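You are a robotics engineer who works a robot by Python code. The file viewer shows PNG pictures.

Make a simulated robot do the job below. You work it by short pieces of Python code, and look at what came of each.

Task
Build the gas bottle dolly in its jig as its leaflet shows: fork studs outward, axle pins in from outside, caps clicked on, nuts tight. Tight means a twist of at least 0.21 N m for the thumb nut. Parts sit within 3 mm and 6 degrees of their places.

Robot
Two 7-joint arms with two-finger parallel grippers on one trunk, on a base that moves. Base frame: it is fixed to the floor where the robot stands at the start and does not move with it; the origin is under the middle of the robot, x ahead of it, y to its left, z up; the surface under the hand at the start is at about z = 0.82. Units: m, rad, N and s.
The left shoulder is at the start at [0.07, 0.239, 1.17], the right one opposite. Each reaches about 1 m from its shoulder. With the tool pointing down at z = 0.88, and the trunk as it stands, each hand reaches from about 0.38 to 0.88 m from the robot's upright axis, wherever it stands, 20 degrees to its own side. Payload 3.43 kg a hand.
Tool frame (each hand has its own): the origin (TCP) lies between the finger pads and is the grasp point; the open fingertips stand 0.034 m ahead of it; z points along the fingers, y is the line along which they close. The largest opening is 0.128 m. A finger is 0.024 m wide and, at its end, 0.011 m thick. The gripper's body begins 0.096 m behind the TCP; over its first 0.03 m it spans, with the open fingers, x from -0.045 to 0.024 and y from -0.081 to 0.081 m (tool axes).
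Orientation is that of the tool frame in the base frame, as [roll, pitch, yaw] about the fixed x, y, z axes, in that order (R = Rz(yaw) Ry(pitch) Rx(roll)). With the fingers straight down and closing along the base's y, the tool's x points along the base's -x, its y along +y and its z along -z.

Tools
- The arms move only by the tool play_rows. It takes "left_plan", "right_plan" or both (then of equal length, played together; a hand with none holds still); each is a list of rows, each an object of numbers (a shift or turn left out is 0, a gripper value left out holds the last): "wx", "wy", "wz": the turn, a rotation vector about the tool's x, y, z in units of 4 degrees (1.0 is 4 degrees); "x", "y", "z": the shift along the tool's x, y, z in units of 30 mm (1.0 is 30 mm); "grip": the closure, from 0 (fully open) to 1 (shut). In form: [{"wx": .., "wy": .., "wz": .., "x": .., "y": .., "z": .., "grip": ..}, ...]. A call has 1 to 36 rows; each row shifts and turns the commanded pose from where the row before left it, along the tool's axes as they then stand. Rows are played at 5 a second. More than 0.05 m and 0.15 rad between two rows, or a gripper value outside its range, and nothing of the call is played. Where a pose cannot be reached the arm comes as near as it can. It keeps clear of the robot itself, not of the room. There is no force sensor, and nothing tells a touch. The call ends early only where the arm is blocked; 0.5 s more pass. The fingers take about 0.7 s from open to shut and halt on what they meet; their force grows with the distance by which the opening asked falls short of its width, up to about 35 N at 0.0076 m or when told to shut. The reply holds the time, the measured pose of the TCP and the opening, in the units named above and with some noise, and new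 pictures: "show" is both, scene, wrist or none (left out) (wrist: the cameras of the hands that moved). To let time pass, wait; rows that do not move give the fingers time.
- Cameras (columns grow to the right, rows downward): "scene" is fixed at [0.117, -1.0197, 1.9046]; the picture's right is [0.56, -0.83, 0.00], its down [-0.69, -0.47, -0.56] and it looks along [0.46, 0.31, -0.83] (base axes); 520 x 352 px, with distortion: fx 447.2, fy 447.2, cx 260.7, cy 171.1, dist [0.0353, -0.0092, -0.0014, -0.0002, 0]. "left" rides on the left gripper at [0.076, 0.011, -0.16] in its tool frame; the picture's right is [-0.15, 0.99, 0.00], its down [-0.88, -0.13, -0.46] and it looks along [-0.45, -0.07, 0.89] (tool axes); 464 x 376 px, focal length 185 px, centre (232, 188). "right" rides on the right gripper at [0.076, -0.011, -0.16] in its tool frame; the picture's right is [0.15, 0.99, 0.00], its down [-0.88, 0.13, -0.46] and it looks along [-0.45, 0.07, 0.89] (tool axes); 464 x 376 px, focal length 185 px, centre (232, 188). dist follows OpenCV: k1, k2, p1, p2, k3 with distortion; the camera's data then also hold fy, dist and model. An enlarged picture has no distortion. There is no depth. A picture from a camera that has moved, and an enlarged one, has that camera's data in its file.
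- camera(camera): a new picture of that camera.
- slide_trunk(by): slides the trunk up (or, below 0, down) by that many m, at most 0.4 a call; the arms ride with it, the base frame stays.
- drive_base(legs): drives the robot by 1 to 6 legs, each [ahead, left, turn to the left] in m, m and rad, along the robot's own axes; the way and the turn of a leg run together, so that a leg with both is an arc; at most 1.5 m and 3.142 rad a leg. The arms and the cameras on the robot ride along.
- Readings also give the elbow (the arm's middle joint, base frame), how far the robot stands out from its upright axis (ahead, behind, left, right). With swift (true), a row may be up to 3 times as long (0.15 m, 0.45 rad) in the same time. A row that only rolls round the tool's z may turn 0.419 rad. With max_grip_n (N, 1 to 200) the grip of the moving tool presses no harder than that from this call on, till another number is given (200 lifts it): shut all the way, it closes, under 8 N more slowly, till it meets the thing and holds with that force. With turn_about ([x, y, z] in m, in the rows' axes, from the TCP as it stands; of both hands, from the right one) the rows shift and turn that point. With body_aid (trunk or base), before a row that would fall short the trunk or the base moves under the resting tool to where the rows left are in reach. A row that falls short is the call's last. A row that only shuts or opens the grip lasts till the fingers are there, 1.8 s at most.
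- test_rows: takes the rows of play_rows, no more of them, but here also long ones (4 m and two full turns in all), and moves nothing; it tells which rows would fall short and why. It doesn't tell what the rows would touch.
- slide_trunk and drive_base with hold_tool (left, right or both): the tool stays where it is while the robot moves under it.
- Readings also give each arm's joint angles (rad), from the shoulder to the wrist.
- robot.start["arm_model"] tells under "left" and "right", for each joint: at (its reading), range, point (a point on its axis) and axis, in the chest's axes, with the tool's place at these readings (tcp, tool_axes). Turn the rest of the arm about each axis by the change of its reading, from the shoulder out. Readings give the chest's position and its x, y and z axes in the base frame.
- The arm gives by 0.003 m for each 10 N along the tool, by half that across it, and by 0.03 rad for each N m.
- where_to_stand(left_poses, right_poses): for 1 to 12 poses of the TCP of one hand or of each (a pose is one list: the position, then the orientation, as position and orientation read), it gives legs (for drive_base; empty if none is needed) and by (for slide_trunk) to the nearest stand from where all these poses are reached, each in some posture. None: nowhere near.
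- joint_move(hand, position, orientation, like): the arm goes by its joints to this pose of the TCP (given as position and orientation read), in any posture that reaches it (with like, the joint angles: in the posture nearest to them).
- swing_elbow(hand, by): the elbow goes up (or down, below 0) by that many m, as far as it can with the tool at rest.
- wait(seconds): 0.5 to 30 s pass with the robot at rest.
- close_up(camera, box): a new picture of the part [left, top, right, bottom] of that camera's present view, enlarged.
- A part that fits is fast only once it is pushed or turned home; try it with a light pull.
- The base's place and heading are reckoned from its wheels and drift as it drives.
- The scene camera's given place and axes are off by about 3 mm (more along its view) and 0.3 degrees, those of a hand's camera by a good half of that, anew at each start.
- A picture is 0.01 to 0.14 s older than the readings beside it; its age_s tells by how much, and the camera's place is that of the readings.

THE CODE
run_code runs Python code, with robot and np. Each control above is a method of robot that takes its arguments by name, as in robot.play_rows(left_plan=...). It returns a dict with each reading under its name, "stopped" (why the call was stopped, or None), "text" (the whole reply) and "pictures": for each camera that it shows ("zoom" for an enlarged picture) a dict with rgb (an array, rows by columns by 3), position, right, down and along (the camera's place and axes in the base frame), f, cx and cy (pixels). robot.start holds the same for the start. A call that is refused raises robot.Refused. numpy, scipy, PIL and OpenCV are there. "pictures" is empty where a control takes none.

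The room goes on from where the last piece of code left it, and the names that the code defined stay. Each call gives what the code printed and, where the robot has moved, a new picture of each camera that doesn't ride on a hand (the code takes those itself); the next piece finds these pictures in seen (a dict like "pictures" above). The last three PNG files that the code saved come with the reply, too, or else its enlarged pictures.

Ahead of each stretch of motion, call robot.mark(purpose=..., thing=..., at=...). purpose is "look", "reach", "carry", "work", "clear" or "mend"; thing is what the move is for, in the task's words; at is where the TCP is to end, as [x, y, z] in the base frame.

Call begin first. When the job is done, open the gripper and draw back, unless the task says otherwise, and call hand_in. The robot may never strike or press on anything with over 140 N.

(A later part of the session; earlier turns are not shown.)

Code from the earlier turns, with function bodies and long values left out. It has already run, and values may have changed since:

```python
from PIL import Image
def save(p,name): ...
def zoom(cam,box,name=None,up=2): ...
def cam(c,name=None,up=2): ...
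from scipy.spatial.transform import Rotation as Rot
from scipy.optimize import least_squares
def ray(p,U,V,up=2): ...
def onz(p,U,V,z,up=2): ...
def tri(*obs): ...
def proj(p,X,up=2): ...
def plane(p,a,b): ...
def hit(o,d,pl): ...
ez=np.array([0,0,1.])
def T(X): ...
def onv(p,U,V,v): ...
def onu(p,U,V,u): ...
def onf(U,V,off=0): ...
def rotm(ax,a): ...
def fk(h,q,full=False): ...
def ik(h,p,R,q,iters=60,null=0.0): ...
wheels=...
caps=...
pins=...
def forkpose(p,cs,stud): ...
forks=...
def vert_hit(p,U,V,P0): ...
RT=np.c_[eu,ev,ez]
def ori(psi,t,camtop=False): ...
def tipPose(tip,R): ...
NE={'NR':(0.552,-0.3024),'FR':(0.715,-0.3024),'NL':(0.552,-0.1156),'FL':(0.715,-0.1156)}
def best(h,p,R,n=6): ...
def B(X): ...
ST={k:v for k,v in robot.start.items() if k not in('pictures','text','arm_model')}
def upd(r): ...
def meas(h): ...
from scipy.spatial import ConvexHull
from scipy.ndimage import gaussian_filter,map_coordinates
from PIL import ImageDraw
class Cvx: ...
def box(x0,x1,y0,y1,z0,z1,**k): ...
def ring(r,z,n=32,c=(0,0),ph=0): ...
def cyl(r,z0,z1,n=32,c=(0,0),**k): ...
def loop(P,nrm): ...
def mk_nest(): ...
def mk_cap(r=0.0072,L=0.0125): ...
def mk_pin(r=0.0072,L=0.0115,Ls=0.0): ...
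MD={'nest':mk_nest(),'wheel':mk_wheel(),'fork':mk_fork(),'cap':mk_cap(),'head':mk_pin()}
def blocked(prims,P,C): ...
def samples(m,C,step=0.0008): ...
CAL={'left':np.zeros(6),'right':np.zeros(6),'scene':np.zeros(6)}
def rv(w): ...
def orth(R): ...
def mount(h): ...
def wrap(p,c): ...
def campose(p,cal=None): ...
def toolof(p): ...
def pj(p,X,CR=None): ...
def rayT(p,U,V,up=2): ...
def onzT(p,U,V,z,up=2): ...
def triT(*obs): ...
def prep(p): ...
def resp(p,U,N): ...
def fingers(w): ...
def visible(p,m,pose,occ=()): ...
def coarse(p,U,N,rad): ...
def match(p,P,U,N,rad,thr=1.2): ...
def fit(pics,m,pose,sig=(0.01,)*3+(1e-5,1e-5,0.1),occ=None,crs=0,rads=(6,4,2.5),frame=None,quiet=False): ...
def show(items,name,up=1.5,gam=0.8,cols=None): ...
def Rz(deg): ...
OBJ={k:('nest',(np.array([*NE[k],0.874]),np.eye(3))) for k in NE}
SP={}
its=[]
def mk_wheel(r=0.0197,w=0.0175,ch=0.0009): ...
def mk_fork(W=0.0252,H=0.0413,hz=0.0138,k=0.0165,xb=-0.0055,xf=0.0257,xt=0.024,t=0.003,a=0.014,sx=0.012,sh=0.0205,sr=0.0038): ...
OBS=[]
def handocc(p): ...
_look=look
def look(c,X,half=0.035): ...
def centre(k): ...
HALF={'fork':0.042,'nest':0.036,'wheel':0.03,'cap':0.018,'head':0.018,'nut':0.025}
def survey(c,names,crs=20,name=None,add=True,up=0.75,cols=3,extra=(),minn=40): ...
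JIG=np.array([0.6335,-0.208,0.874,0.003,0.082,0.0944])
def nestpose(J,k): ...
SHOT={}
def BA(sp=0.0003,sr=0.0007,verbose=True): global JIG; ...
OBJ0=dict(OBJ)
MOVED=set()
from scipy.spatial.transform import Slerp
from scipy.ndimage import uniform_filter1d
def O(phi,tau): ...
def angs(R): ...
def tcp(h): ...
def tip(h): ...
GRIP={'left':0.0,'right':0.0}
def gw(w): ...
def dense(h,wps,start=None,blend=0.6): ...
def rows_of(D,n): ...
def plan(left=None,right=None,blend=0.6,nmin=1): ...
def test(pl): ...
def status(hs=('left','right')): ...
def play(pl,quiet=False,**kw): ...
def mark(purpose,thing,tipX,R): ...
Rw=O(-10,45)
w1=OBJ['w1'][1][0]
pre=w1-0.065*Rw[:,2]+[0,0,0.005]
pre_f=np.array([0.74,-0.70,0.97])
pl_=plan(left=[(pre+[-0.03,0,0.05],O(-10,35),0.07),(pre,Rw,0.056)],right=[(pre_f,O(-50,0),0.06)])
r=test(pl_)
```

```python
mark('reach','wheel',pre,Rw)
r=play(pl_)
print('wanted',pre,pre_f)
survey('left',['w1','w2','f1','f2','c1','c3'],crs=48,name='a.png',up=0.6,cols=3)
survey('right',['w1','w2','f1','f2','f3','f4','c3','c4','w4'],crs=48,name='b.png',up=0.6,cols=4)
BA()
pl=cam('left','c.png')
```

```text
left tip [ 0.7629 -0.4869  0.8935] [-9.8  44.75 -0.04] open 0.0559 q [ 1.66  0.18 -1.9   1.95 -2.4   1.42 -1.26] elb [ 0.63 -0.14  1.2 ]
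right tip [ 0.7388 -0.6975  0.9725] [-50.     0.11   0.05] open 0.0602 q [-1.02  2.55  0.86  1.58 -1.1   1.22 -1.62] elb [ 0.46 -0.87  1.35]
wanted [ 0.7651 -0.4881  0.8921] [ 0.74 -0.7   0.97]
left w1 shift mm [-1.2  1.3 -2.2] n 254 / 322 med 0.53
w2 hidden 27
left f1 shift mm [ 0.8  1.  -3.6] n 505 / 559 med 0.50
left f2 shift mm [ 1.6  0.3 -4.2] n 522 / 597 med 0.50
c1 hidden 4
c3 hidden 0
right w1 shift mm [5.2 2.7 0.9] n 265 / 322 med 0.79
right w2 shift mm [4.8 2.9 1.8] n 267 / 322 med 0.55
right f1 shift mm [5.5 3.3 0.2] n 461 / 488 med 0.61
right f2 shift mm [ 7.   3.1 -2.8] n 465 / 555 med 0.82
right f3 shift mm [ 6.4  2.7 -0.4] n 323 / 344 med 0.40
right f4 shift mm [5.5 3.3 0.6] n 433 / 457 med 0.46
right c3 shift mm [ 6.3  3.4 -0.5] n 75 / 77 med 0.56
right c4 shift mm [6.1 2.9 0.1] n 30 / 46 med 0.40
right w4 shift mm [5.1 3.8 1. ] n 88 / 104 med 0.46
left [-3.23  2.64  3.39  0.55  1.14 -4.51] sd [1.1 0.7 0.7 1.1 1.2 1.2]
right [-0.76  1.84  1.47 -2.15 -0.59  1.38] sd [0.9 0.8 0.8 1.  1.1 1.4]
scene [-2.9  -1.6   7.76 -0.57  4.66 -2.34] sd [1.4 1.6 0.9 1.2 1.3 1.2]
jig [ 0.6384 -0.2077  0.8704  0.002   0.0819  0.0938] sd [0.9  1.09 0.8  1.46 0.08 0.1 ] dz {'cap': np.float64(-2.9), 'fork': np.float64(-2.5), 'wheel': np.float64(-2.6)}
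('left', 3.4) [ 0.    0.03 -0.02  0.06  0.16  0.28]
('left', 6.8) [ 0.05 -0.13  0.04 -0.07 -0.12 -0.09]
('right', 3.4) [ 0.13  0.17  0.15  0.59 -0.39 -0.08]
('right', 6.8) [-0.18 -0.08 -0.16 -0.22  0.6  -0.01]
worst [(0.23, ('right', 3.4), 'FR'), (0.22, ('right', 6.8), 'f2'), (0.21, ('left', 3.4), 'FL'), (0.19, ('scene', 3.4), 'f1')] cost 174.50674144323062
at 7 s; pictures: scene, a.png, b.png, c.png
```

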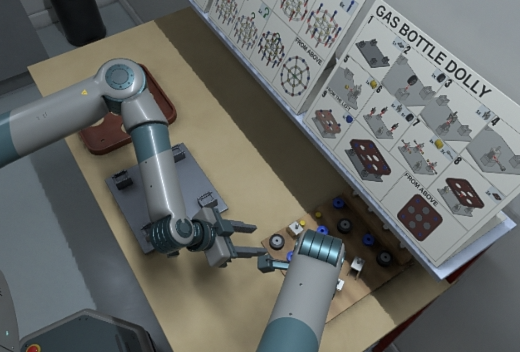

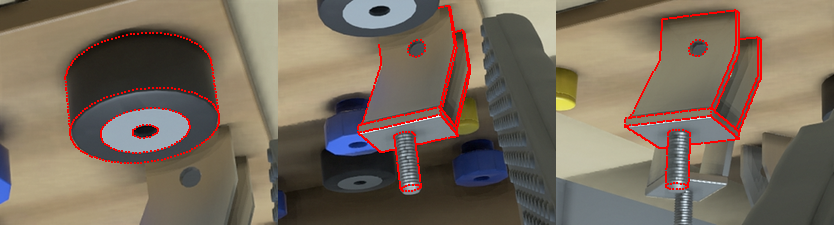

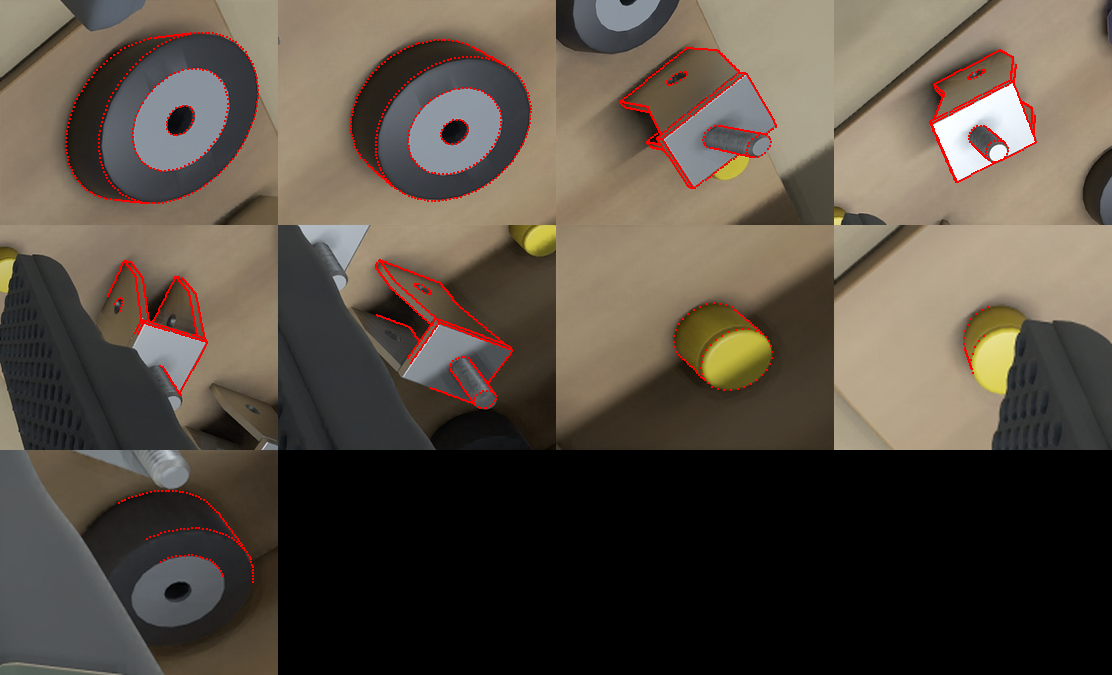

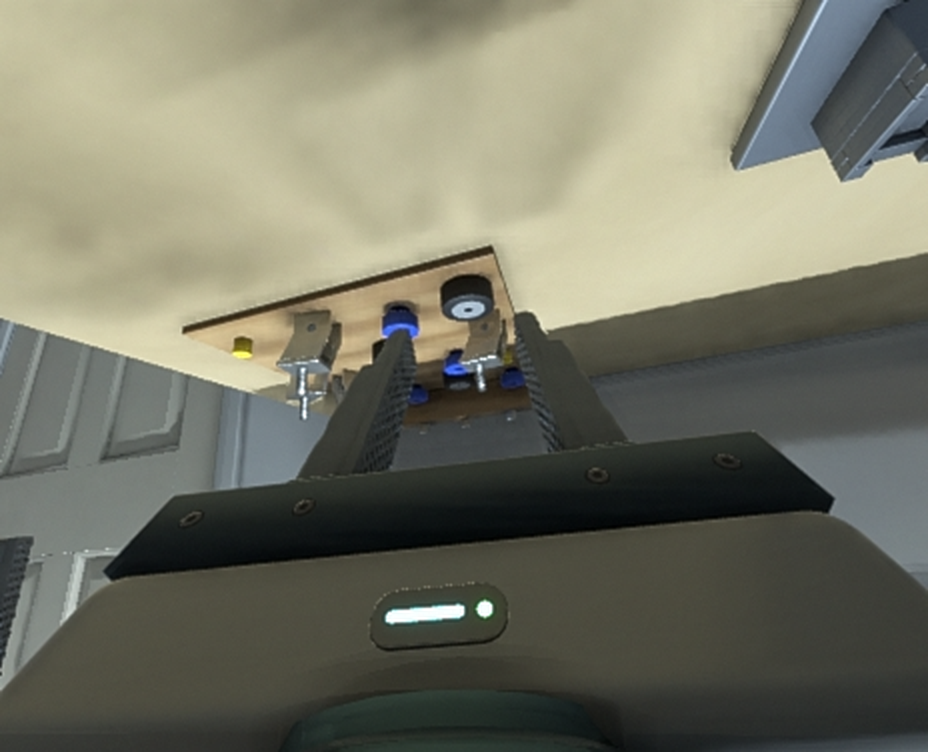

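```python
def campose(p,cal=None):
    c=(CAL if cal is None else cal)[p['cam']];C,R=p['C0']+p['R0']@c[:3],p['R0']@rv(c[3:])
    if cal is None and p['shot'] in SHOT and p['cam']!='scene':
        d=SHOT[p['shot']];C=C+d[:3];R=rv(d[3:])@R
    return C,R
def toolof(p):
    M,m=mount(p['cam']);C,R=campose(p);c=CAL[p['cam']];R0=R@rv(c[3:]).T;Rt=R0@M.T;return C-R0@c[:3]-Rt@m,Rt
BA(sp=0.0006,sr=0.0012)
FP={}
for h,nm in(('left','a.png'),('right','b.png')):
    t,R=tip(h);p=look(h,t,0.036);FP[h]=p;w=ST[h+'_opening']
    im=Image.fromarray((255*(p['rgb']/255.)**0.6).astype(np.uint8)).resize((928,752),Image.LANCZOS);d=ImageDraw.Draw(im)
    X=np.array([t+R@[x,y*w/2,z] for x in(-0.012,0.012) for y in(1,-1) for z in(0,-0.01)])
    for u in pj(p,X)*2:d.ellipse([u[0]-2,u[1]-2,u[0]+2,u[1]+2],fill=(255,0,0))
    print(pj(p,X[::2])*2);im.save(nm)
    pp,Rr=meas(h);p0=wrap(robot.camera(camera=h)['pictures'][h],h);M,m=mount(h);Rt=p0['R0']@M.T;print(h,'reading-cam',(pp-(p0['C0']-Rt@m))*1e3,Rot.from_matrix(Rr@Rt.T).as_rotvec()*1e3)
```

```text
left [-2.65  2.4   2.75  0.63  1.09 -4.05] sd [1.3 1.  1.  1.3 1.5 1.5]
right [-0.1   1.51  0.79 -1.8  -1.    1.33] sd [1.2 1.  1.1 1.2 1.4 1.7]
scene [-3.4  -2.06  7.77 -0.62  4.51 -1.92] sd [1.6 1.7 1.2 1.2 1.4 1.5]
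jig [ 0.638  -0.2071  0.8708  0.0017  0.0819  0.0938] sd [1.19 1.26 1.08 1.81 0.08 0.1 ] dz {'cap': np.float64(-2.7), 'fork': np.float64(-2.2), 'wheel': np.float64(-2.4)}
('left', 3.4) [ 0.02 -0.05 -0.16  0.09  0.42  0.48]
('left', 6.8) [ 0.1  -0.25  0.2  -0.29 -0.26  0.01]
('right', 3.4) [ 0.37  0.49  0.26  0.71 -0.51 -0.12]
('right', 6.8) [-0.5  -0.2  -0.26 -0.38  0.68 -0.14]
worst [(0.22, ('right', 6.8), 'f2'), (0.22, ('right', 3.4), 'FR'), (0.2, ('scene', 3.4), 'f1'), (0.2, ('right', 6.8), 'f1')] cost 172.0578793666524
[[764.6908 452.1496]
 [201.6094 526.1941]
 [745.4492 214.9801]
 [152.6191 297.2916]]
left reading-cam [-1.1177  0.7373 -1.5811] [-1.885   0.349  -0.9426]
[[746.7864 529.2304]
 [140.2772 447.9034]
 [798.9748 300.9896]
 [160.6131 210.7156]]
right reading-cam [0.5853 0.353  0.141 ] [ 1.3308  1.4626 -2.6846]
at 7 s; pictures: a.png, b.png
```

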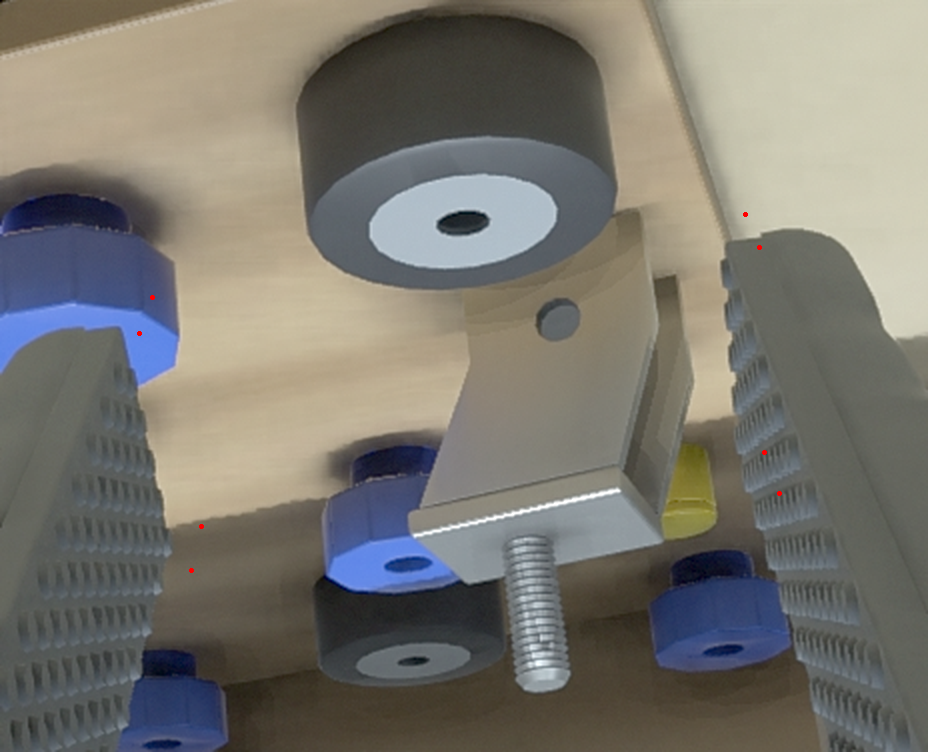

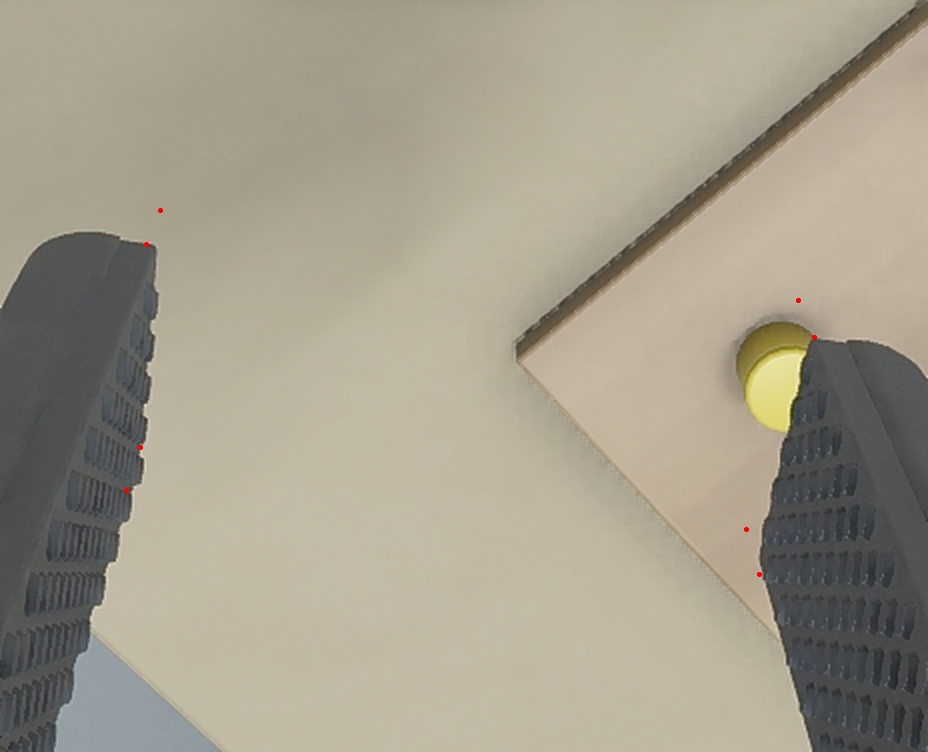

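```python
t,R=tip('left');w=ST['left_opening']
X=np.array([t+R@[x,y*w/2,z] for x in(-0.012,0.012) for y in(1,-1) for z in(0,-0.01)])
def dots(p,X,nm,gam=0.6):
    im=Image.fromarray((255*(p['rgb']/255.)**gam).astype(np.uint8));im=im.resize((im.width*2,im.height*2),Image.LANCZOS);d=ImageDraw.Draw(im)
    if X is not None:
        for u in pj(p,X)*2:d.ellipse([u[0]-2,u[1]-2,u[0]+2,u[1]+2],fill=(255,0,0))
    im.save(nm)
FA=look('right',t,0.05);dots(FA,X,'a.png');FB=look('scene',t,0.05);dots(FB,X,'b.png')
print(pj(FA,X[::2])*2,pj(FB,X[::2])*2)
```

```text
[[755.6327 288.4956]
 [306.4097 563.7099]
 [625.4929 183.1692]
 [200.1337 454.507 ]] [[499.8905 142.1482]
 [654.8053 474.2151]
 [391.5358 236.4436]
 [542.1403 567.8767]]
at 7 s; pictures: a.png, b.png
```

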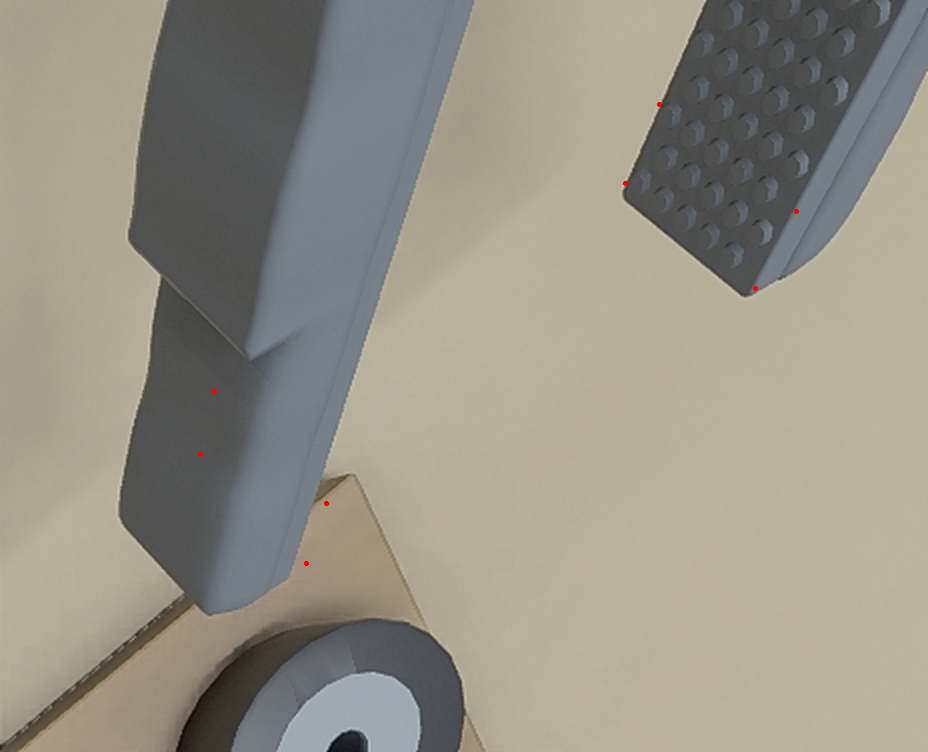

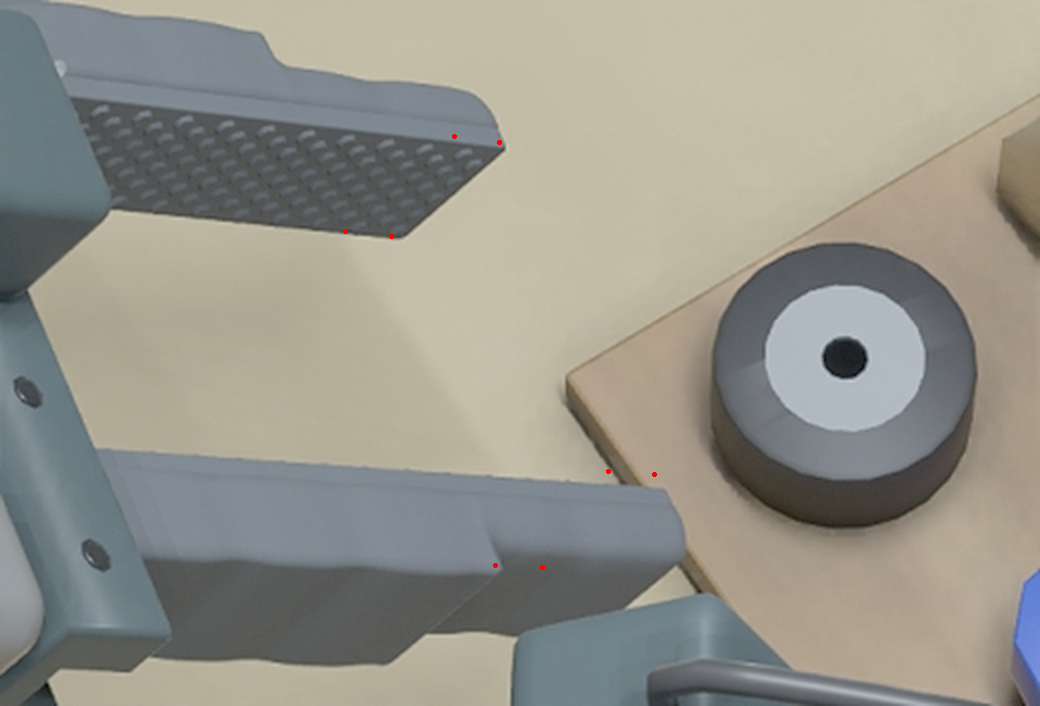

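```python
lite=lambda p:{a:b for a,b in p.items() if a not in('g','rgb')}
TP=[]  # (picture, owner's picture, sx, sy, U, V)
Lp,Rp=lite(FP['left']),lite(FP['right'])
TP+=[(Lp,Lp,1,1,727,241),(Lp,Lp,1,-1,122,328),(Rp,Rp,1,-1,155,245),(Rp,Rp,1,1,812,339)]
TP+=[(lite(FA),Lp,1,1,623,196),(lite(FA),Lp,-1,1,747,296),(lite(FA),Lp,-1,-1,289,578),(lite(FB),Lp,-1,1,505,148),(lite(FB),Lp,1,1,402,238),(lite(FB),Lp,-1,-1,666,490)]
FG=np.array([0.0117,0.0007,0.034])
def BA(sp=0.0008,sr=0.0015,verbose=True,last=4):
    global JIG,FG
    shots=sorted({o[0]['shot'] for o in OBS if o[0]['cam']!='scene'}|{o[1]['shot'] for o in TP},key=lambda s:s[1]);names=sorted({o[1] for o in OBS if o[1] not in NE});types=sorted({OBJ0[n][0] for n in names})
    x0=np.concatenate([CAL['left'],CAL['right'],CAL['scene'],JIG,FG,[XT.get(t,0) for t in types]]+[XN.get(n,np.zeros(3)) for n in names]+[SHOT.get(s,np.zeros(6)) for s in shots])
    i_t=27;i_n=i_t+len(types);i_s=i_n+3*len(names);si={s:i_s+6*i for i,s in enumerate(shots)};ci={'left':0,'right':6,'scene':12}
    def opose(x,n):
        if n in NE:return nestpose(x[18:24],n)
        i=names.index(n);t,(X,R)=OBJ0[n];d=x[i_n+3*i:i_n+3*i+3];return X+[d[0],d[1],x[i_t+types.index(t)]],rotm(ez,d[2])@R
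    def cp(x,p):
        c=x[ci[p['cam']]:ci[p['cam']]+6];C,R=p['C0']+p['R0']@c[:3],p['R0']@rv(c[3:])
        if p['cam']!='scene':j=si[p['shot']];C=C+x[j:j+3];R=rv(x[j+3:j+6])@R
        return C,R
    def cidx(p):return list(range(ci[p['cam']],ci[p['cam']]+6))+([] if p['cam']=='scene' else list(range(si[p['shot']],si[p['shot']]+6)))
    terms=[]
    for o in OBS:
        def g(x,o=o):
            p,k,P,Q,N=o;C,R=cp(x,p);X,Ro=opose(x,k);W=P@Ro.T+X;return ((pj(p,W,(C,R))-Q)*N).sum(1)*np.linalg.norm(W[0]-C)/p['f']/(0.00015*np.sqrt(len(P)/3))
        k=o[1];terms.append((g,cidx(o[0])+(list(range(18,24)) if k in NE else [i_t+types.index(OBJ0[k][0])]+list(range(i_n+3*names.index(k),i_n+3*names.index(k)+3)))))
    for o in TP:
        def g(x,o=o):
            p,q,sx,sy,U,V=o;C,R=cp(x,q);c=x[ci[q['cam']]:ci[q['cam']]+6];M,m=mount(q['cam']);R0=R@rv(c[3:]).T;Rt=R0@M.T;pt=C-R0@c[:3]-Rt@m
            W=pt+Rt@[sx*x[24],sy*(q['w']/2+x[25]),x[26]];C,R=cp(x,p);return (pj(p,W,(C,R))[0]-[U/2,V/2])*np.linalg.norm(W-C)/p['f']/0.00025
        terms.append((g,sorted(set(cidx(o[0])+cidx(o[1])+[24,25,26]))))
    mu=np.zeros(len(x0));mu[18:24]=JIG;mu[24:27]=[0.0118,0.0007,0.034]
    sg=np.concatenate([[0.0015]*3+[0.003]*3]*2+[[0.02]*3+[0.015]*3,[1]*6,[0.0005,0.0005,0.0007],[0.01]*len(types),np.tile([0.05,0.05,0.1],len(names)),np.tile([sp]*3+[sr]*3,len(shots))])
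    x=x0.copy()
    for it in range(4):
        H=np.diag(1/sg**2);b=(x-mu)/sg**2;cost=0.5*(((x-mu)/sg)**2).sum();c0=cost;e=[]
        for g,idx in terms:
            r=g(x);J=np.empty((len(r),len(idx)))
            for a,i in enumerate(idx):x[i]+=1e-6;J[:,a]=(g(x)-r)/1e-6;x[i]-=1e-6
            w=1/max(1,np.sqrt(r@r/9)) if it else 1
            H[np.ix_(idx,idx)]+=w*J.T@J;b[idx]+=w*J.T@r;cost+=0.5*r@r;e.append(r@r)
        x=x-np.linalg.solve(H,b)
    for c in ci:CAL[c]=x[ci[c]:ci[c]+6].copy()
    JIG=x[18:24].copy();FG=x[24:27].copy()
    for i,t in enumerate(types):XT[t]=x[i_t+i]
    for i,n in enumerate(names):XN[n]=x[i_n+3*i:i_n+3*i+3].copy()
    for k in list(NE)+names:
        if k in OBJ and k not in MOVED:OBJ[k]=(OBJ[k][0],opose(x,k))
    for sh in shots:SHOT[sh]=x[si[sh]:si[sh]+6].copy()
    sd=np.sqrt(np.diag(np.linalg.inv(H)))
    if verbose>=1:
        for c in ci:print(c,np.round(CAL[c]*1e3,2),'sd',np.round(sd[ci[c]:ci[c]+6]*1e3,1))
        print('jig',JIG,'sd',np.round(sd[18:24]*1e3,2),'FG',FG,'dz',{t:round(float(XT[t])*1e3,1) for t in types})
    for sh in shots[-last:]:print(sh,np.round(SHOT[sh]*1e3,2))
    lab=[(o[0]['shot'],o[1]) for o in OBS]+[(o[0]['shot'],'tip') for o in TP]
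    print('worst',[(round(float(e[i]),1),lab[i]) for i in np.argsort(e)[::-1][:3]],'cost %.1f prior %.1f'%(cost,c0),len(terms))
XT={};XN={}
BA()
status();print(OBJ['w1'][1][0])
```

```text
left [-0.24  0.61  1.84  0.18  0.49 -2.88] sd [0.4 0.4 0.6 1.5 1.5 1.4]
right [-0.62 -0.93  0.63 -1.36 -0.47  2.21] sd [0.4 0.4 0.8 1.4 1.5 1.6]
scene [-6.23 -2.08  8.43 -0.19  5.29 -1.14] sd [1.5 1.7 1.1 1.5 1.5 1.4]
jig [ 0.6371 -0.2047  0.8699  0.0006  0.082   0.0938] sd [0.78 0.65 0.93 1.66 0.1  0.13] FG [0.0114 0.0007 0.0333] dz {'cap': -3.5, 'fork': -3.1, 'wheel': -3.2}
('right', 3.4) [ 0.45  0.89  0.56  1.64 -0.91  0.11]
('left', 3.4) [ 0.04 -0.52 -0.78 -0.07  0.66  0.61]
('right', 6.8) [ 0.    0.35 -0.12 -0.21  0.43 -0.58]
('left', 6.8) [-0.5  -0.74  0.41 -1.23 -0.29 -0.31]
worst [(17.3, (('right', 3.4), 'FR')), (11.9, (('right', 6.8), 'f2')), (11.6, (('left', 3.4), 'FL'))] cost 120.5 prior 7.8 49
left tip [ 0.7625 -0.4878  0.8941] [-9.82 44.78 -0.1 ] open 0.0559 q [ 1.66  0.18 -1.9   1.95 -2.4   1.42 -1.26] elb [ 0.63 -0.14  1.2 ]
right tip [ 0.7387 -0.6973  0.9723] [-50.04   0.11   0.02] open 0.0602 q [-1.02  2.55  0.86  1.58 -1.1   1.22 -1.62] elb [ 0.46 -0.87  1.35]
[ 0.8131 -0.4944  0.8395]
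at 7 s; pictures: none, as the robot has not moved
```

```python
def fwd(phi): return np.array([np.cos(np.radians(phi)),np.sin(np.radians(phi)),0])
def go(left=None,right=None,blend=0.4,nmin=1,check=False,**kw):
    pl=plan(left,right,blend,nmin)
    if check:
        r=test(pl)
        if 'every row is in reach' not in r['text']:raise Exception('not in reach')
    return play(pl,**kw)
def grip(h,w,n=1,**kw): return play({h+'_plan':[dict(grip=gw(w))]*n},**kw)
g1=OBJ['w1'][1][0]+0.002*fwd(-10)+[0,0,0.001]
mark('reach','wheel',g1,Rw)
go(left=[(g1,Rw,0.054,0.6)])
survey('left',['w1','f1','f2'],crs=24,name='a.png',up=0.8,cols=3)
survey('right',['w2','f1','f2','f4','c3'],crs=24)
BA(verbose=0)
t,R=tip('left');print('tip - wanted (mm)',(t-(OBJ['w1'][1][0]+0.002*fwd(-10)+[0,0,0.001]))*1e3,angs(R))
```

```text
left tip [ 0.817  -0.4943  0.8396] [-10.21  45.1   -0.11] open 0.0542 q [ 1.57  0.16 -1.95  1.75 -2.48  1.27 -1.33] elb [ 0.63 -0.15  1.16]
left w1 shift mm [ 0.2  0.9 -0.6] n 245 / 322 med 0.51
left f1 shift mm [ 1.3  0.4 -1.3] n 473 / 526 med 0.67
left f2 shift mm [ 2.1 -0.1 -1.5] n 512 / 601 med 0.69
right w2 shift mm [-0.5 -0.1  1.1] n 270 / 322 med 0.60
right f1 shift mm [ 0.3  0.3 -0. ] n 455 / 488 med 0.58
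right f2 shift mm [ 1.5  0.2 -3.1] n 461 / 554 med 0.81
right f4 shift mm [-0.1 -0.   0.6] n 404 / 459 med 0.45
right c3 shift mm [ 0.8  0.1 -0.6] n 75 / 78 med 0.63
('right', 6.8) [ 0.1   0.37 -0.   -0.01  0.44 -0.46]
('left', 6.8) [-0.14 -0.71  0.17 -1.02 -0.11 -0.23]
('right', 8.3) [ 0.21  0.22 -0.44 -0.08  0.08 -0.17]
('left', 8.3) [-0.92 -0.38  0.8  -0.28 -0.18 -0.24]
worst [(17.5, (('right', 3.4), 'FR')), (13.6, (('right', 8.3), 'f2')), (12.2, (('left', 3.4), 'FL'))] cost 147.6 prior 11.2 57
tip - wanted (mm) [ 0.762  -0.1411  0.1548] [-10.23  45.12  -0.13]
at 8 s; pictures: scene, a.png
```

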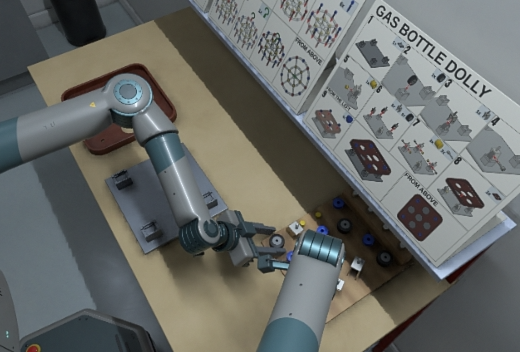

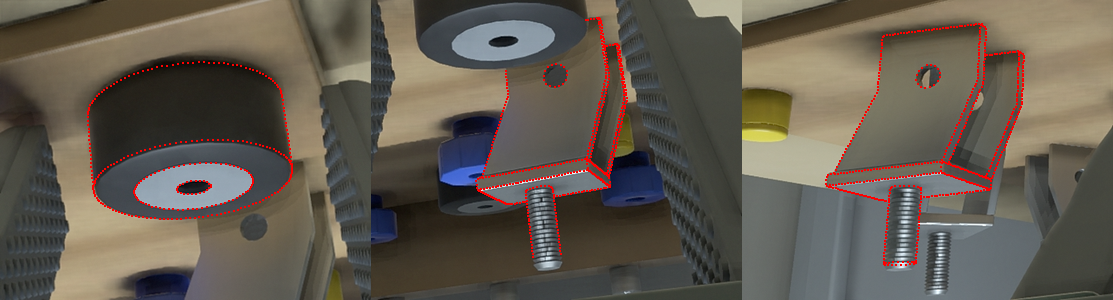

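```python
HELD={}
def rel(h,pose):
    t,R=tip(h);return R.T@(pose[0]-t),R.T@pose[1]
def held(h,p=None):
    if p is None:t,R=tip(h)
    else:t,R=toolof(p);t=t+0.034*R[:,2]
    k,m,(x,Rr)=HELD[h];return t+R@x,R@Rr
def occ_h(h):
    tp=tcp(h);w=ST[h+'_opening'];return lambda p:[(fingers(w),tp)]
def fit_held(h,cams,sig,crs=10,name=None,half=0.03,off=(0,0,0),up=1.0,rads=(6,4,2.5),store=True):
    k,m,_=HELD[h];ps0=held(h);pics=[look(c,ps0[0]+ps0[1]@np.array(off),half) for c in cams];R=tip(h)[1]
    oc=occ_h(h);ps,ob=fit(pics,m,ps0,sig=sig,occ=oc,crs=crs,frame=R,rads=rads)
    print('  held',k,'shift(tool,mm)',np.round(R.T@(ps[0]-ps0[0])*1e3,2),'turn(tool,deg)',np.round(np.degrees(R.T@Rot.from_matrix(ps[1]@ps0[1].T).as_rotvec()),2))
    if store:HELD[h]=(k,m,rel(h,ps))
    if name:show([(p,[(m,ps)],oc) for p in pics],name,up=up)
    return ps
HELD['left']=('w1',MD['wheel'],rel('left',OBJ['w1'][1]));MOVED.add('w1');del OBJ['w1']
robot.mark(purpose='reach',thing='wheel',at=ST['left_position'])
grip('left',0)
fit_held('left',['left'],(0.001,0.002,0.001,0.03,0.03,0.03),name='a.png',up=1.5)
print(HELD['left'][2])
```

```text
left tip [ 0.8167 -0.4948  0.8395] [-10.21  45.05  -0.04] open 0.0387 q [ 1.57  0.16 -1.95  1.75 -2.47  1.27 -1.33] elb [ 0.63 -0.14  1.16]
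  fit n [277] med px 0.90
  held w1 shift(tool,mm) [-0.21 -0.32 -0.28] turn(tool,deg) [ 0.    0.55 -0.13]
(array([ 0.0026, -0.0003, -0.0014]), array([[-0.6866,  0.1302, -0.7152],
       [ 0.1869,  0.9824, -0.0006],
       [ 0.7026, -0.134 , -0.6989]]))
at 9 s; pictures: scene, a.png
```

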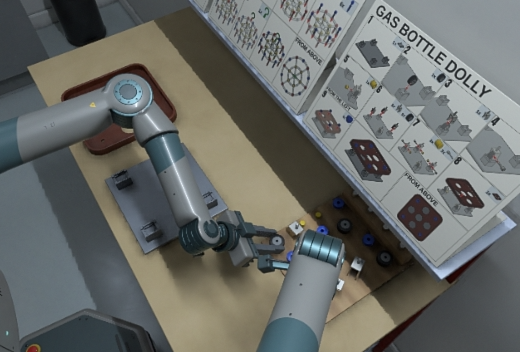

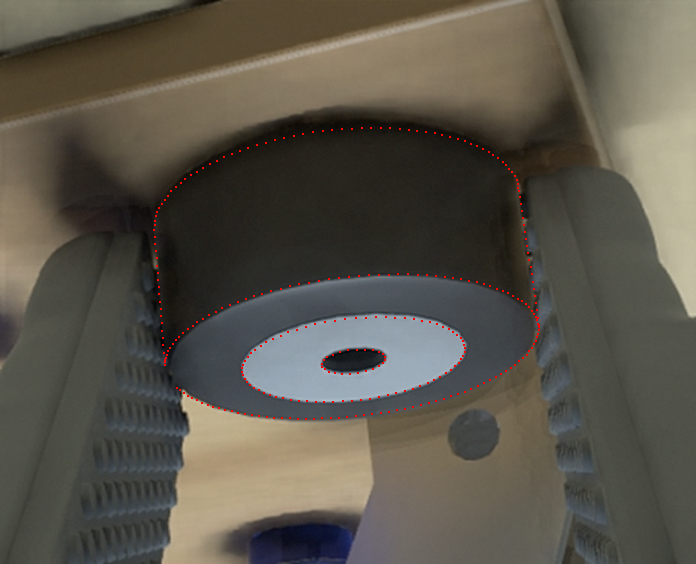

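```python
def align(a,b):
    a=a/np.linalg.norm(a);b=b/np.linalg.norm(b);c=np.cross(a,b);s=np.linalg.norm(c)
    return np.eye(3) if s<1e-9 else rotm(c/s,np.arctan2(s,a@b))
def tip_for_axis(h,X,axis,Rnom):
    _,_,(x,Rr)=HELD[h];R=align(Rnom@Rr[:,2],np.array(axis,float))@Rnom;return np.array(X)-R@x,R
def tip_for_pose(h,X,Ro):
    _,_,(x,Rr)=HELD[h];R=Ro@Rr.T;return np.array(X)-R@x,R
AX=0.0084
def axle(k): X,R=nestpose(JIG,k);return X+[0,0,AX],R
def fork_grasp(k,tau,hz=0.019,gx=0.004):
    X,R=OBJ[k][1];phi=np.degrees(np.arctan2(R[1,0],R[0,0]));return X+R@[gx,0,hz],O(phi,tau)
Xa,Rn=axle('NR');th_,Rh=tip_for_axis('left',Xa+[0,0,0.022],Rn[:,1],O(90,-45))
t,R=tip('left')
wl=[(t+[-0.012,0,0.045],R,None,0.7),(np.array([0.72,-0.42,0.95]),O(20,15)),(np.array([0.60,-0.32,0.955]),O(70,-28)),(th_+[0,0,0.02],Rh),(th_,Rh,None,0.5)]
gf,Rf=fork_grasp('f3',10);pf=gf-0.05*Rf[:,2]
wr=[(pf+[-0.04,-0.01,0.015],Rf,0.052),(pf,Rf,0.05,0.6)]
test(plan(left=wl));test(plan(right=wr));print(th_,angs(Rh),pf)
```

```text
test 22 rows: every row is in reach
test 6 rows: right hand would fall short: row 2, 3, 4, 5 (row 2: joint 1, 2 at its end (1 is at the shoulder); short by 0.01 m and 0.017 rad; another posture of the arm reaches the last pose; with body_aid the robot looks for a place from which the rows are in reach)
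[ 0.555  -0.2976  0.8973] [ 90.06 -44.34  -0.  ] [ 0.8569 -0.6572  0.8984]
at 9 s; pictures: scene
```

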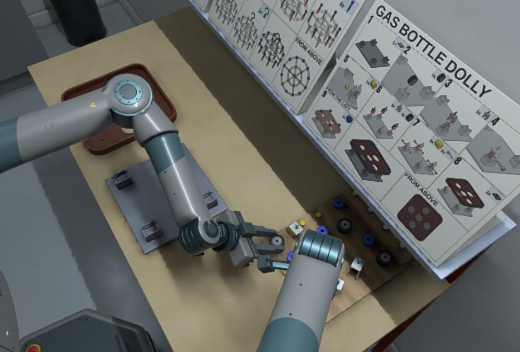

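```python
mark('carry','wheel',th_,Rh)
go(left=wl,blend=0.8)
def held_occ(h): return [(HELD[h][1]['pr'],held(h))] if h in HELD else []
survey('left',['NR','FR','NL','FL'],crs=24,name='a.png',up=0.8,cols=3,extra=held_occ('left'))
BA(verbose=1)
fit_held('left',['left','scene'],(0.001,0.001,0.001,0.03,0.03,0.03),name='b.png',up=1.3,half=0.04,store=False)
def chest():
    return T(ST['chest position']),RT.T@np.array(ST['chest axes']).T
print(ST['chest axes'],chest())
```

```text
left tip [ 0.5536 -0.2969  0.8977] [ 90.06 -44.16   0.3 ] open 0.0387 q [ 1.24  1.13 -1.43  2.37 -1.54  0.82 -0.34] elb [0.44 0.21 1.1 ]
left NR shift mm [-1.7  3.2 -1.1] n 422 / 485 med 0.83
left FR shift mm [-2.6  3.9  0. ] n 812 / 917 med 0.49
NL hidden 0
FL hidden 0
left [-0.31  0.57  1.87  0.71  0.79 -2.51] sd [0.3 0.4 0.5 1.4 1.3 1.1]
right [-0.52 -1.06  1.1  -1.1  -0.69  1.86] sd [0.3 0.4 0.7 1.2 1.3 1.4]
scene [-5.51 -1.99  8.46 -0.    4.44 -1.13] sd [1.4 1.7 0.9 1.4 1.3 1.2]
jig [ 0.6369 -0.2037  0.8689  0.0008  0.0821  0.094 ] sd [0.56 0.49 0.7  1.3  0.09 0.12] FG [0.0114 0.0007 0.0335] dz {'cap': -4.3, 'fork': -3.9, 'wheel': -3.9}
('right', 6.8) [ 0.05  0.64 -0.08  0.14  0.53 -0.41]
('right', 8.3) [ 0.15  0.48 -0.54  0.1   0.11 -0.11]
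('left', 8.3) [-1.3   0.08  0.66 -0.36  0.06 -0.01]
('left', 14.9) [ 1.14 -1.83  0.43 -1.49 -1.   -0.9 ]
worst [(19.0, (('right', 3.4), 'FR')), (14.1, (('left', 3.4), 'FL')), (13.3, (('right', 8.3), 'f2'))] cost 160.9 prior 16.6 59
  fit n [279, 269] med px 0.71
  held w1 shift(tool,mm) [-0.01  0.1   0.71] turn(tool,deg) [-0.12  0.21  0.15]
[[0.8785, -0.4778, -0.0038], [0.4778, 0.8785, -0.0004], [0.0036, -0.0014, 1.0]] (array([ 0.1124, -0.3733,  1.1657]), array([[ 0.9955,  0.0948,  0.0039],
       [-0.0948,  0.9955,  0.0001],
       [-0.0038, -0.0004,  1.    ]]))
at 15 s; pictures: scene, a.png, b.png
```

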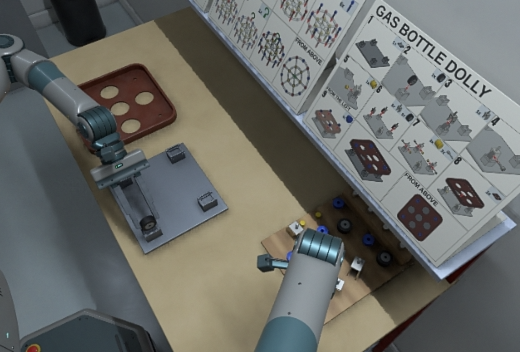

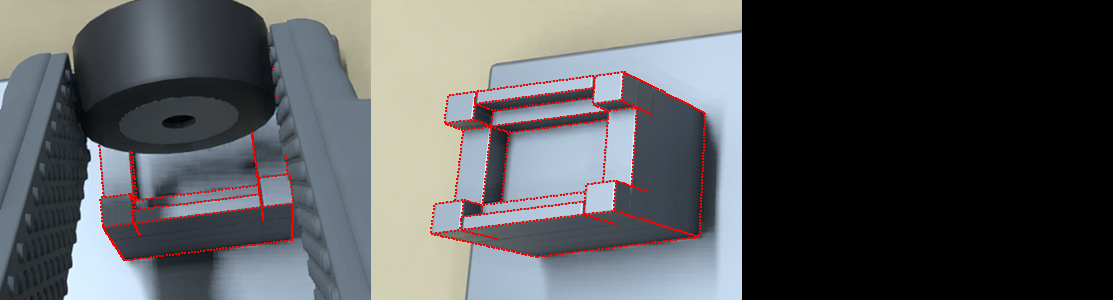

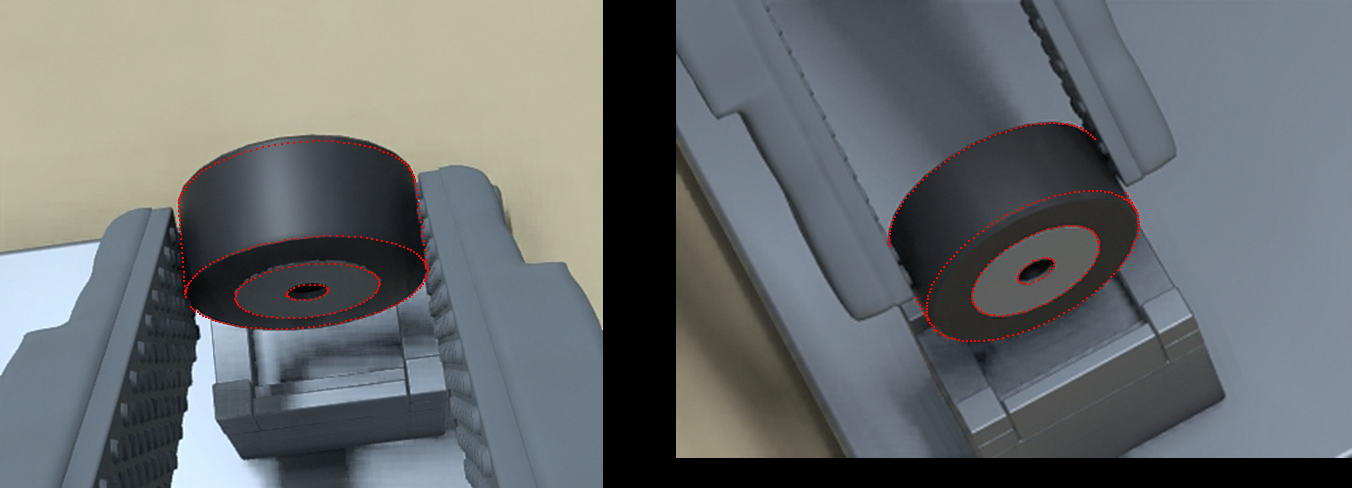

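```python
def score(pics,m,ps,oc,rad=5):
    s=[]
    for p in pics:
        P,U,N=visible(p,m,ps,oc(p) if callable(oc) else oc);s.append(np.sqrt(resp(p,U,N)))
    return np.concatenate(s).mean()
ps0=held('left');pics=[look(c,ps0[0],0.028) for c in('left','scene')];oc=occ_h('left');R=tip('left')[1]
res=[]
for w in(0.0175,0.018,0.0185):
  for ch in(0.0006,0.0009,0.0012):
    for r_ in (0.0195,0.0198):
        m=mk_wheel(r_,w,ch);ps,ob=fit(pics,m,ps0,sig=(0.001,0.001,0.001,0.03,0.03,0.03),occ=oc,crs=8,frame=R,quiet=True);res.append((score(pics,m,ps,oc),r_,w,ch))
res.sort(reverse=True);print(np.array(res[:5]))
MD['wheel']=mk_wheel(*res[0][1:]);HELD['left']=('w1',MD['wheel'],HELD['left'][2])
ps=fit_held('left',['left','scene'],(0.001,0.001,0.001,0.03,0.03,0.03),name='b.png',up=1.3,half=0.028)
Xa,Rn=axle('NR');print('wheel - seat mm',(ps[0]-Xa)*1e3,'axis',ps[1][:,2],Rn[:,1])
```

```text
[[3.1616 0.0195 0.018  0.0006]
 [3.0372 0.0195 0.0175 0.0006]
 [3.0362 0.0198 0.018  0.0009]
 [3.0039 0.0195 0.0185 0.0009]
 [3.0008 0.0198 0.0175 0.0006]]
  fit n [300, 273] med px 0.70
  held w1 shift(tool,mm) [0.57 0.17 0.27] turn(tool,deg) [ 0.02 -0.17  0.1 ]
wheel - seat mm [ 0.0864 -2.7213 23.993 ] axis [0.0014 1.     0.0046] [-0.0008  1.      0.    ]
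at 15 s; pictures: b.png
```

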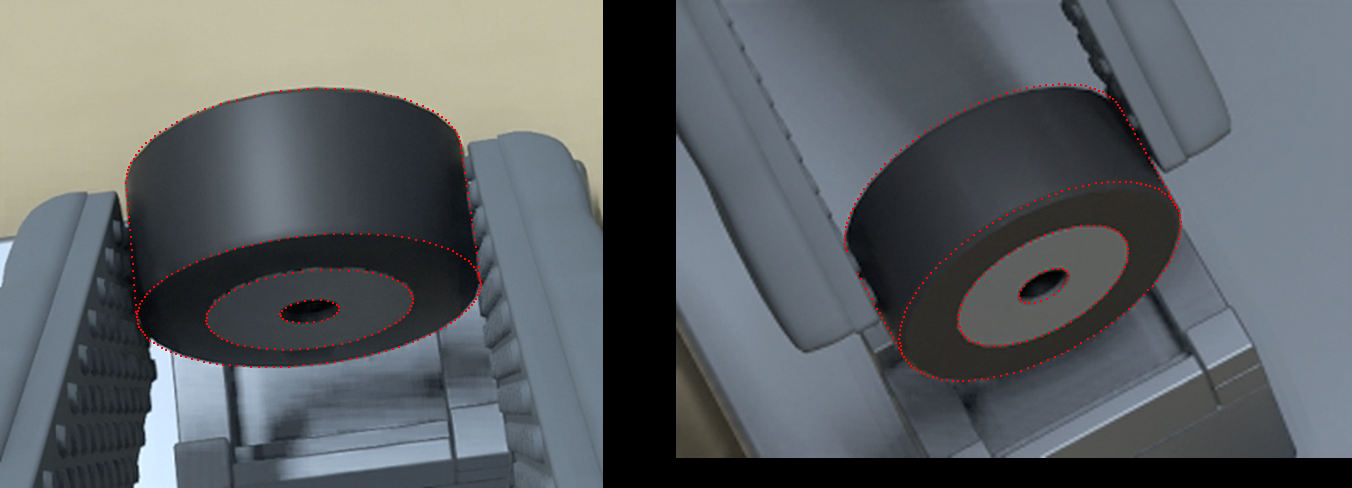

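```python
def loc(h,names,name=None,crs=24,last=1):
    o=survey(h,names,crs=crs,name=name,up=0.8,extra=sum([held_occ(a) for a in HELD],[]));BA(verbose=0,last=last);return o
def wheel_err(h,k,cams,name='b.png',others=()):
    loc(h,[k]+list(others))
    ps=fit_held(h,cams,(0.0005,0.0005,0.0005,0.02,0.02,0.02),name=name,up=1.3,half=0.034,off=(0,0,0))
    Xa,Rn=axle(k);print('wheel - seat mm',np.round((ps[0]-Xa)*1e3,2),'axis',ps[1][:,2]);return ps[0]-Xa
def wheel_to(h,k,dz,sp=0.4):
    Xa,Rn=axle(k);t,R=tip(h);s=np.sign(held(h)[1][1,2]);t2,R2=tip_for_axis(h,Xa+[0,0,dz],Rn[:,1]*s,R)
    mark('carry','wheel',t2,R2);go(**{h:[(t2,R2,None,sp)]},blend=0.2,nmin=2)
wheel_to('left','NR',0.008)
e=wheel_err('left','NR',['left','scene'],others=['FR'])
```

```text
left tip [ 0.554  -0.2936  0.8819] [ 90.53 -44.4   -0.12] open 0.0387 q [ 1.21  1.14 -1.46  2.36 -1.59  0.78 -0.36] elb [0.43 0.21 1.1 ]
left NR shift mm [-1.3  3.8  0.4] n 369 / 382 med 0.46
left FR shift mm [-2.2  3.9  0. ] n 810 / 915 med 0.49
('left', 15.7) [ 0.89 -2.17  0.49 -1.83 -0.99 -0.42]
worst [(20.3, (('right', 3.4), 'FR')), (15.2, (('left', 3.4), 'FL')), (13.2, (('right', 8.3), 'f2'))] cost 174.1 prior 21.7 61
  fit n [305, 275] med px 0.71
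  held w1 shift(tool,mm) [0.1  0.04 0.01] turn(tool,deg) [-0.03  0.02 -0.03]
wheel - seat mm [ 0.37 -0.35  8.94] axis [-0.0072  1.     -0.0003]
at 16 s; pictures: scene, b.png
```

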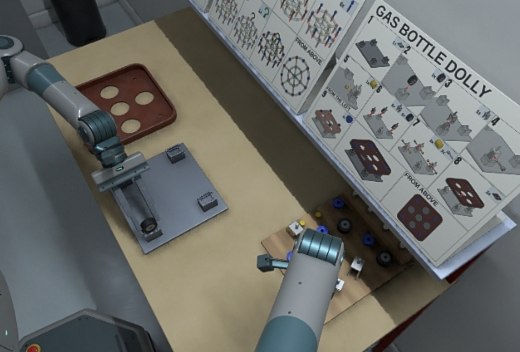

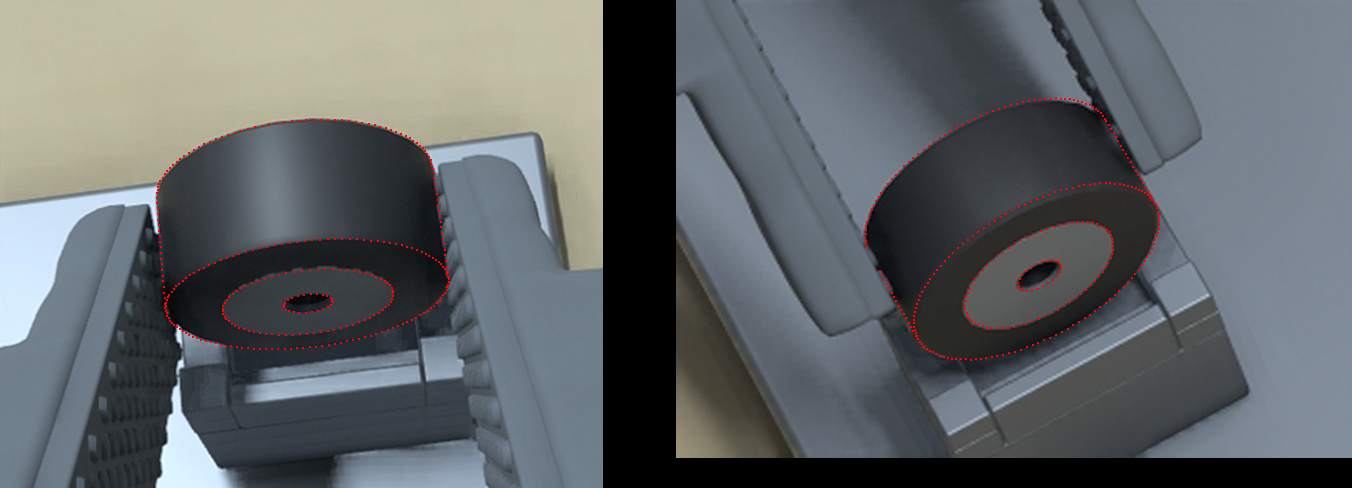

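```python
def shotd(p):
    if p['shot'] in SHOT:return SHOT[p['shot']]
    for o in OBS[::-1]:
        q=o[0]
        if q['cam']==p['cam'] and q['shot'] in SHOT:
            if np.linalg.norm(q['C0']-p['C0'])<0.1 and Rot.from_matrix(q['R0']@p['R0'].T).magnitude()<0.35:return SHOT[q['shot']]
    return np.zeros(6)
def campose(p,cal=None):
    c=CAL[p['cam']];C,R=p['C0']+p['R0']@c[:3],p['R0']@rv(c[3:])
    if p['cam']!='scene':
        d=shotd(p);C=C+d[:3];R=rv(d[3:])@R
    return C,R
wheel_to('left','NR',0.0022,sp=0.25)
e=wheel_err('left','NR',['left','scene'],others=['FR'])
```

```text
left tip [ 0.5546 -0.2976  0.8801] [ 89.87 -45.05  -0.24] open 0.0387 q [ 1.2   1.14 -1.46  2.35 -1.57  0.77 -0.39] elb [0.43 0.21 1.1 ]
left NR shift mm [-0.9 -0.6  1.5] n 355 / 410 med 0.50
left FR shift mm [-1.9 -0.8  1.4] n 821 / 915 med 0.49
('left', 16.3) [ 1.39 -1.1   0.24 -0.91 -1.02  0.6 ]
worst [(20.5, (('right', 3.4), 'FR')), (15.3, (('left', 3.4), 'FL')), (13.2, (('right', 8.3), 'f2'))] cost 183.0 prior 24.7 63
  fit n [310, 287] med px 0.72
  held w1 shift(tool,mm) [0.05 0.05 0.19] turn(tool,deg) [-0.06  0.1   0.08]
wheel - seat mm [ 0.74 -0.94  6.14] axis [ 0.0046  0.9999 -0.0107]
at 16 s; pictures: scene, b.png
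```

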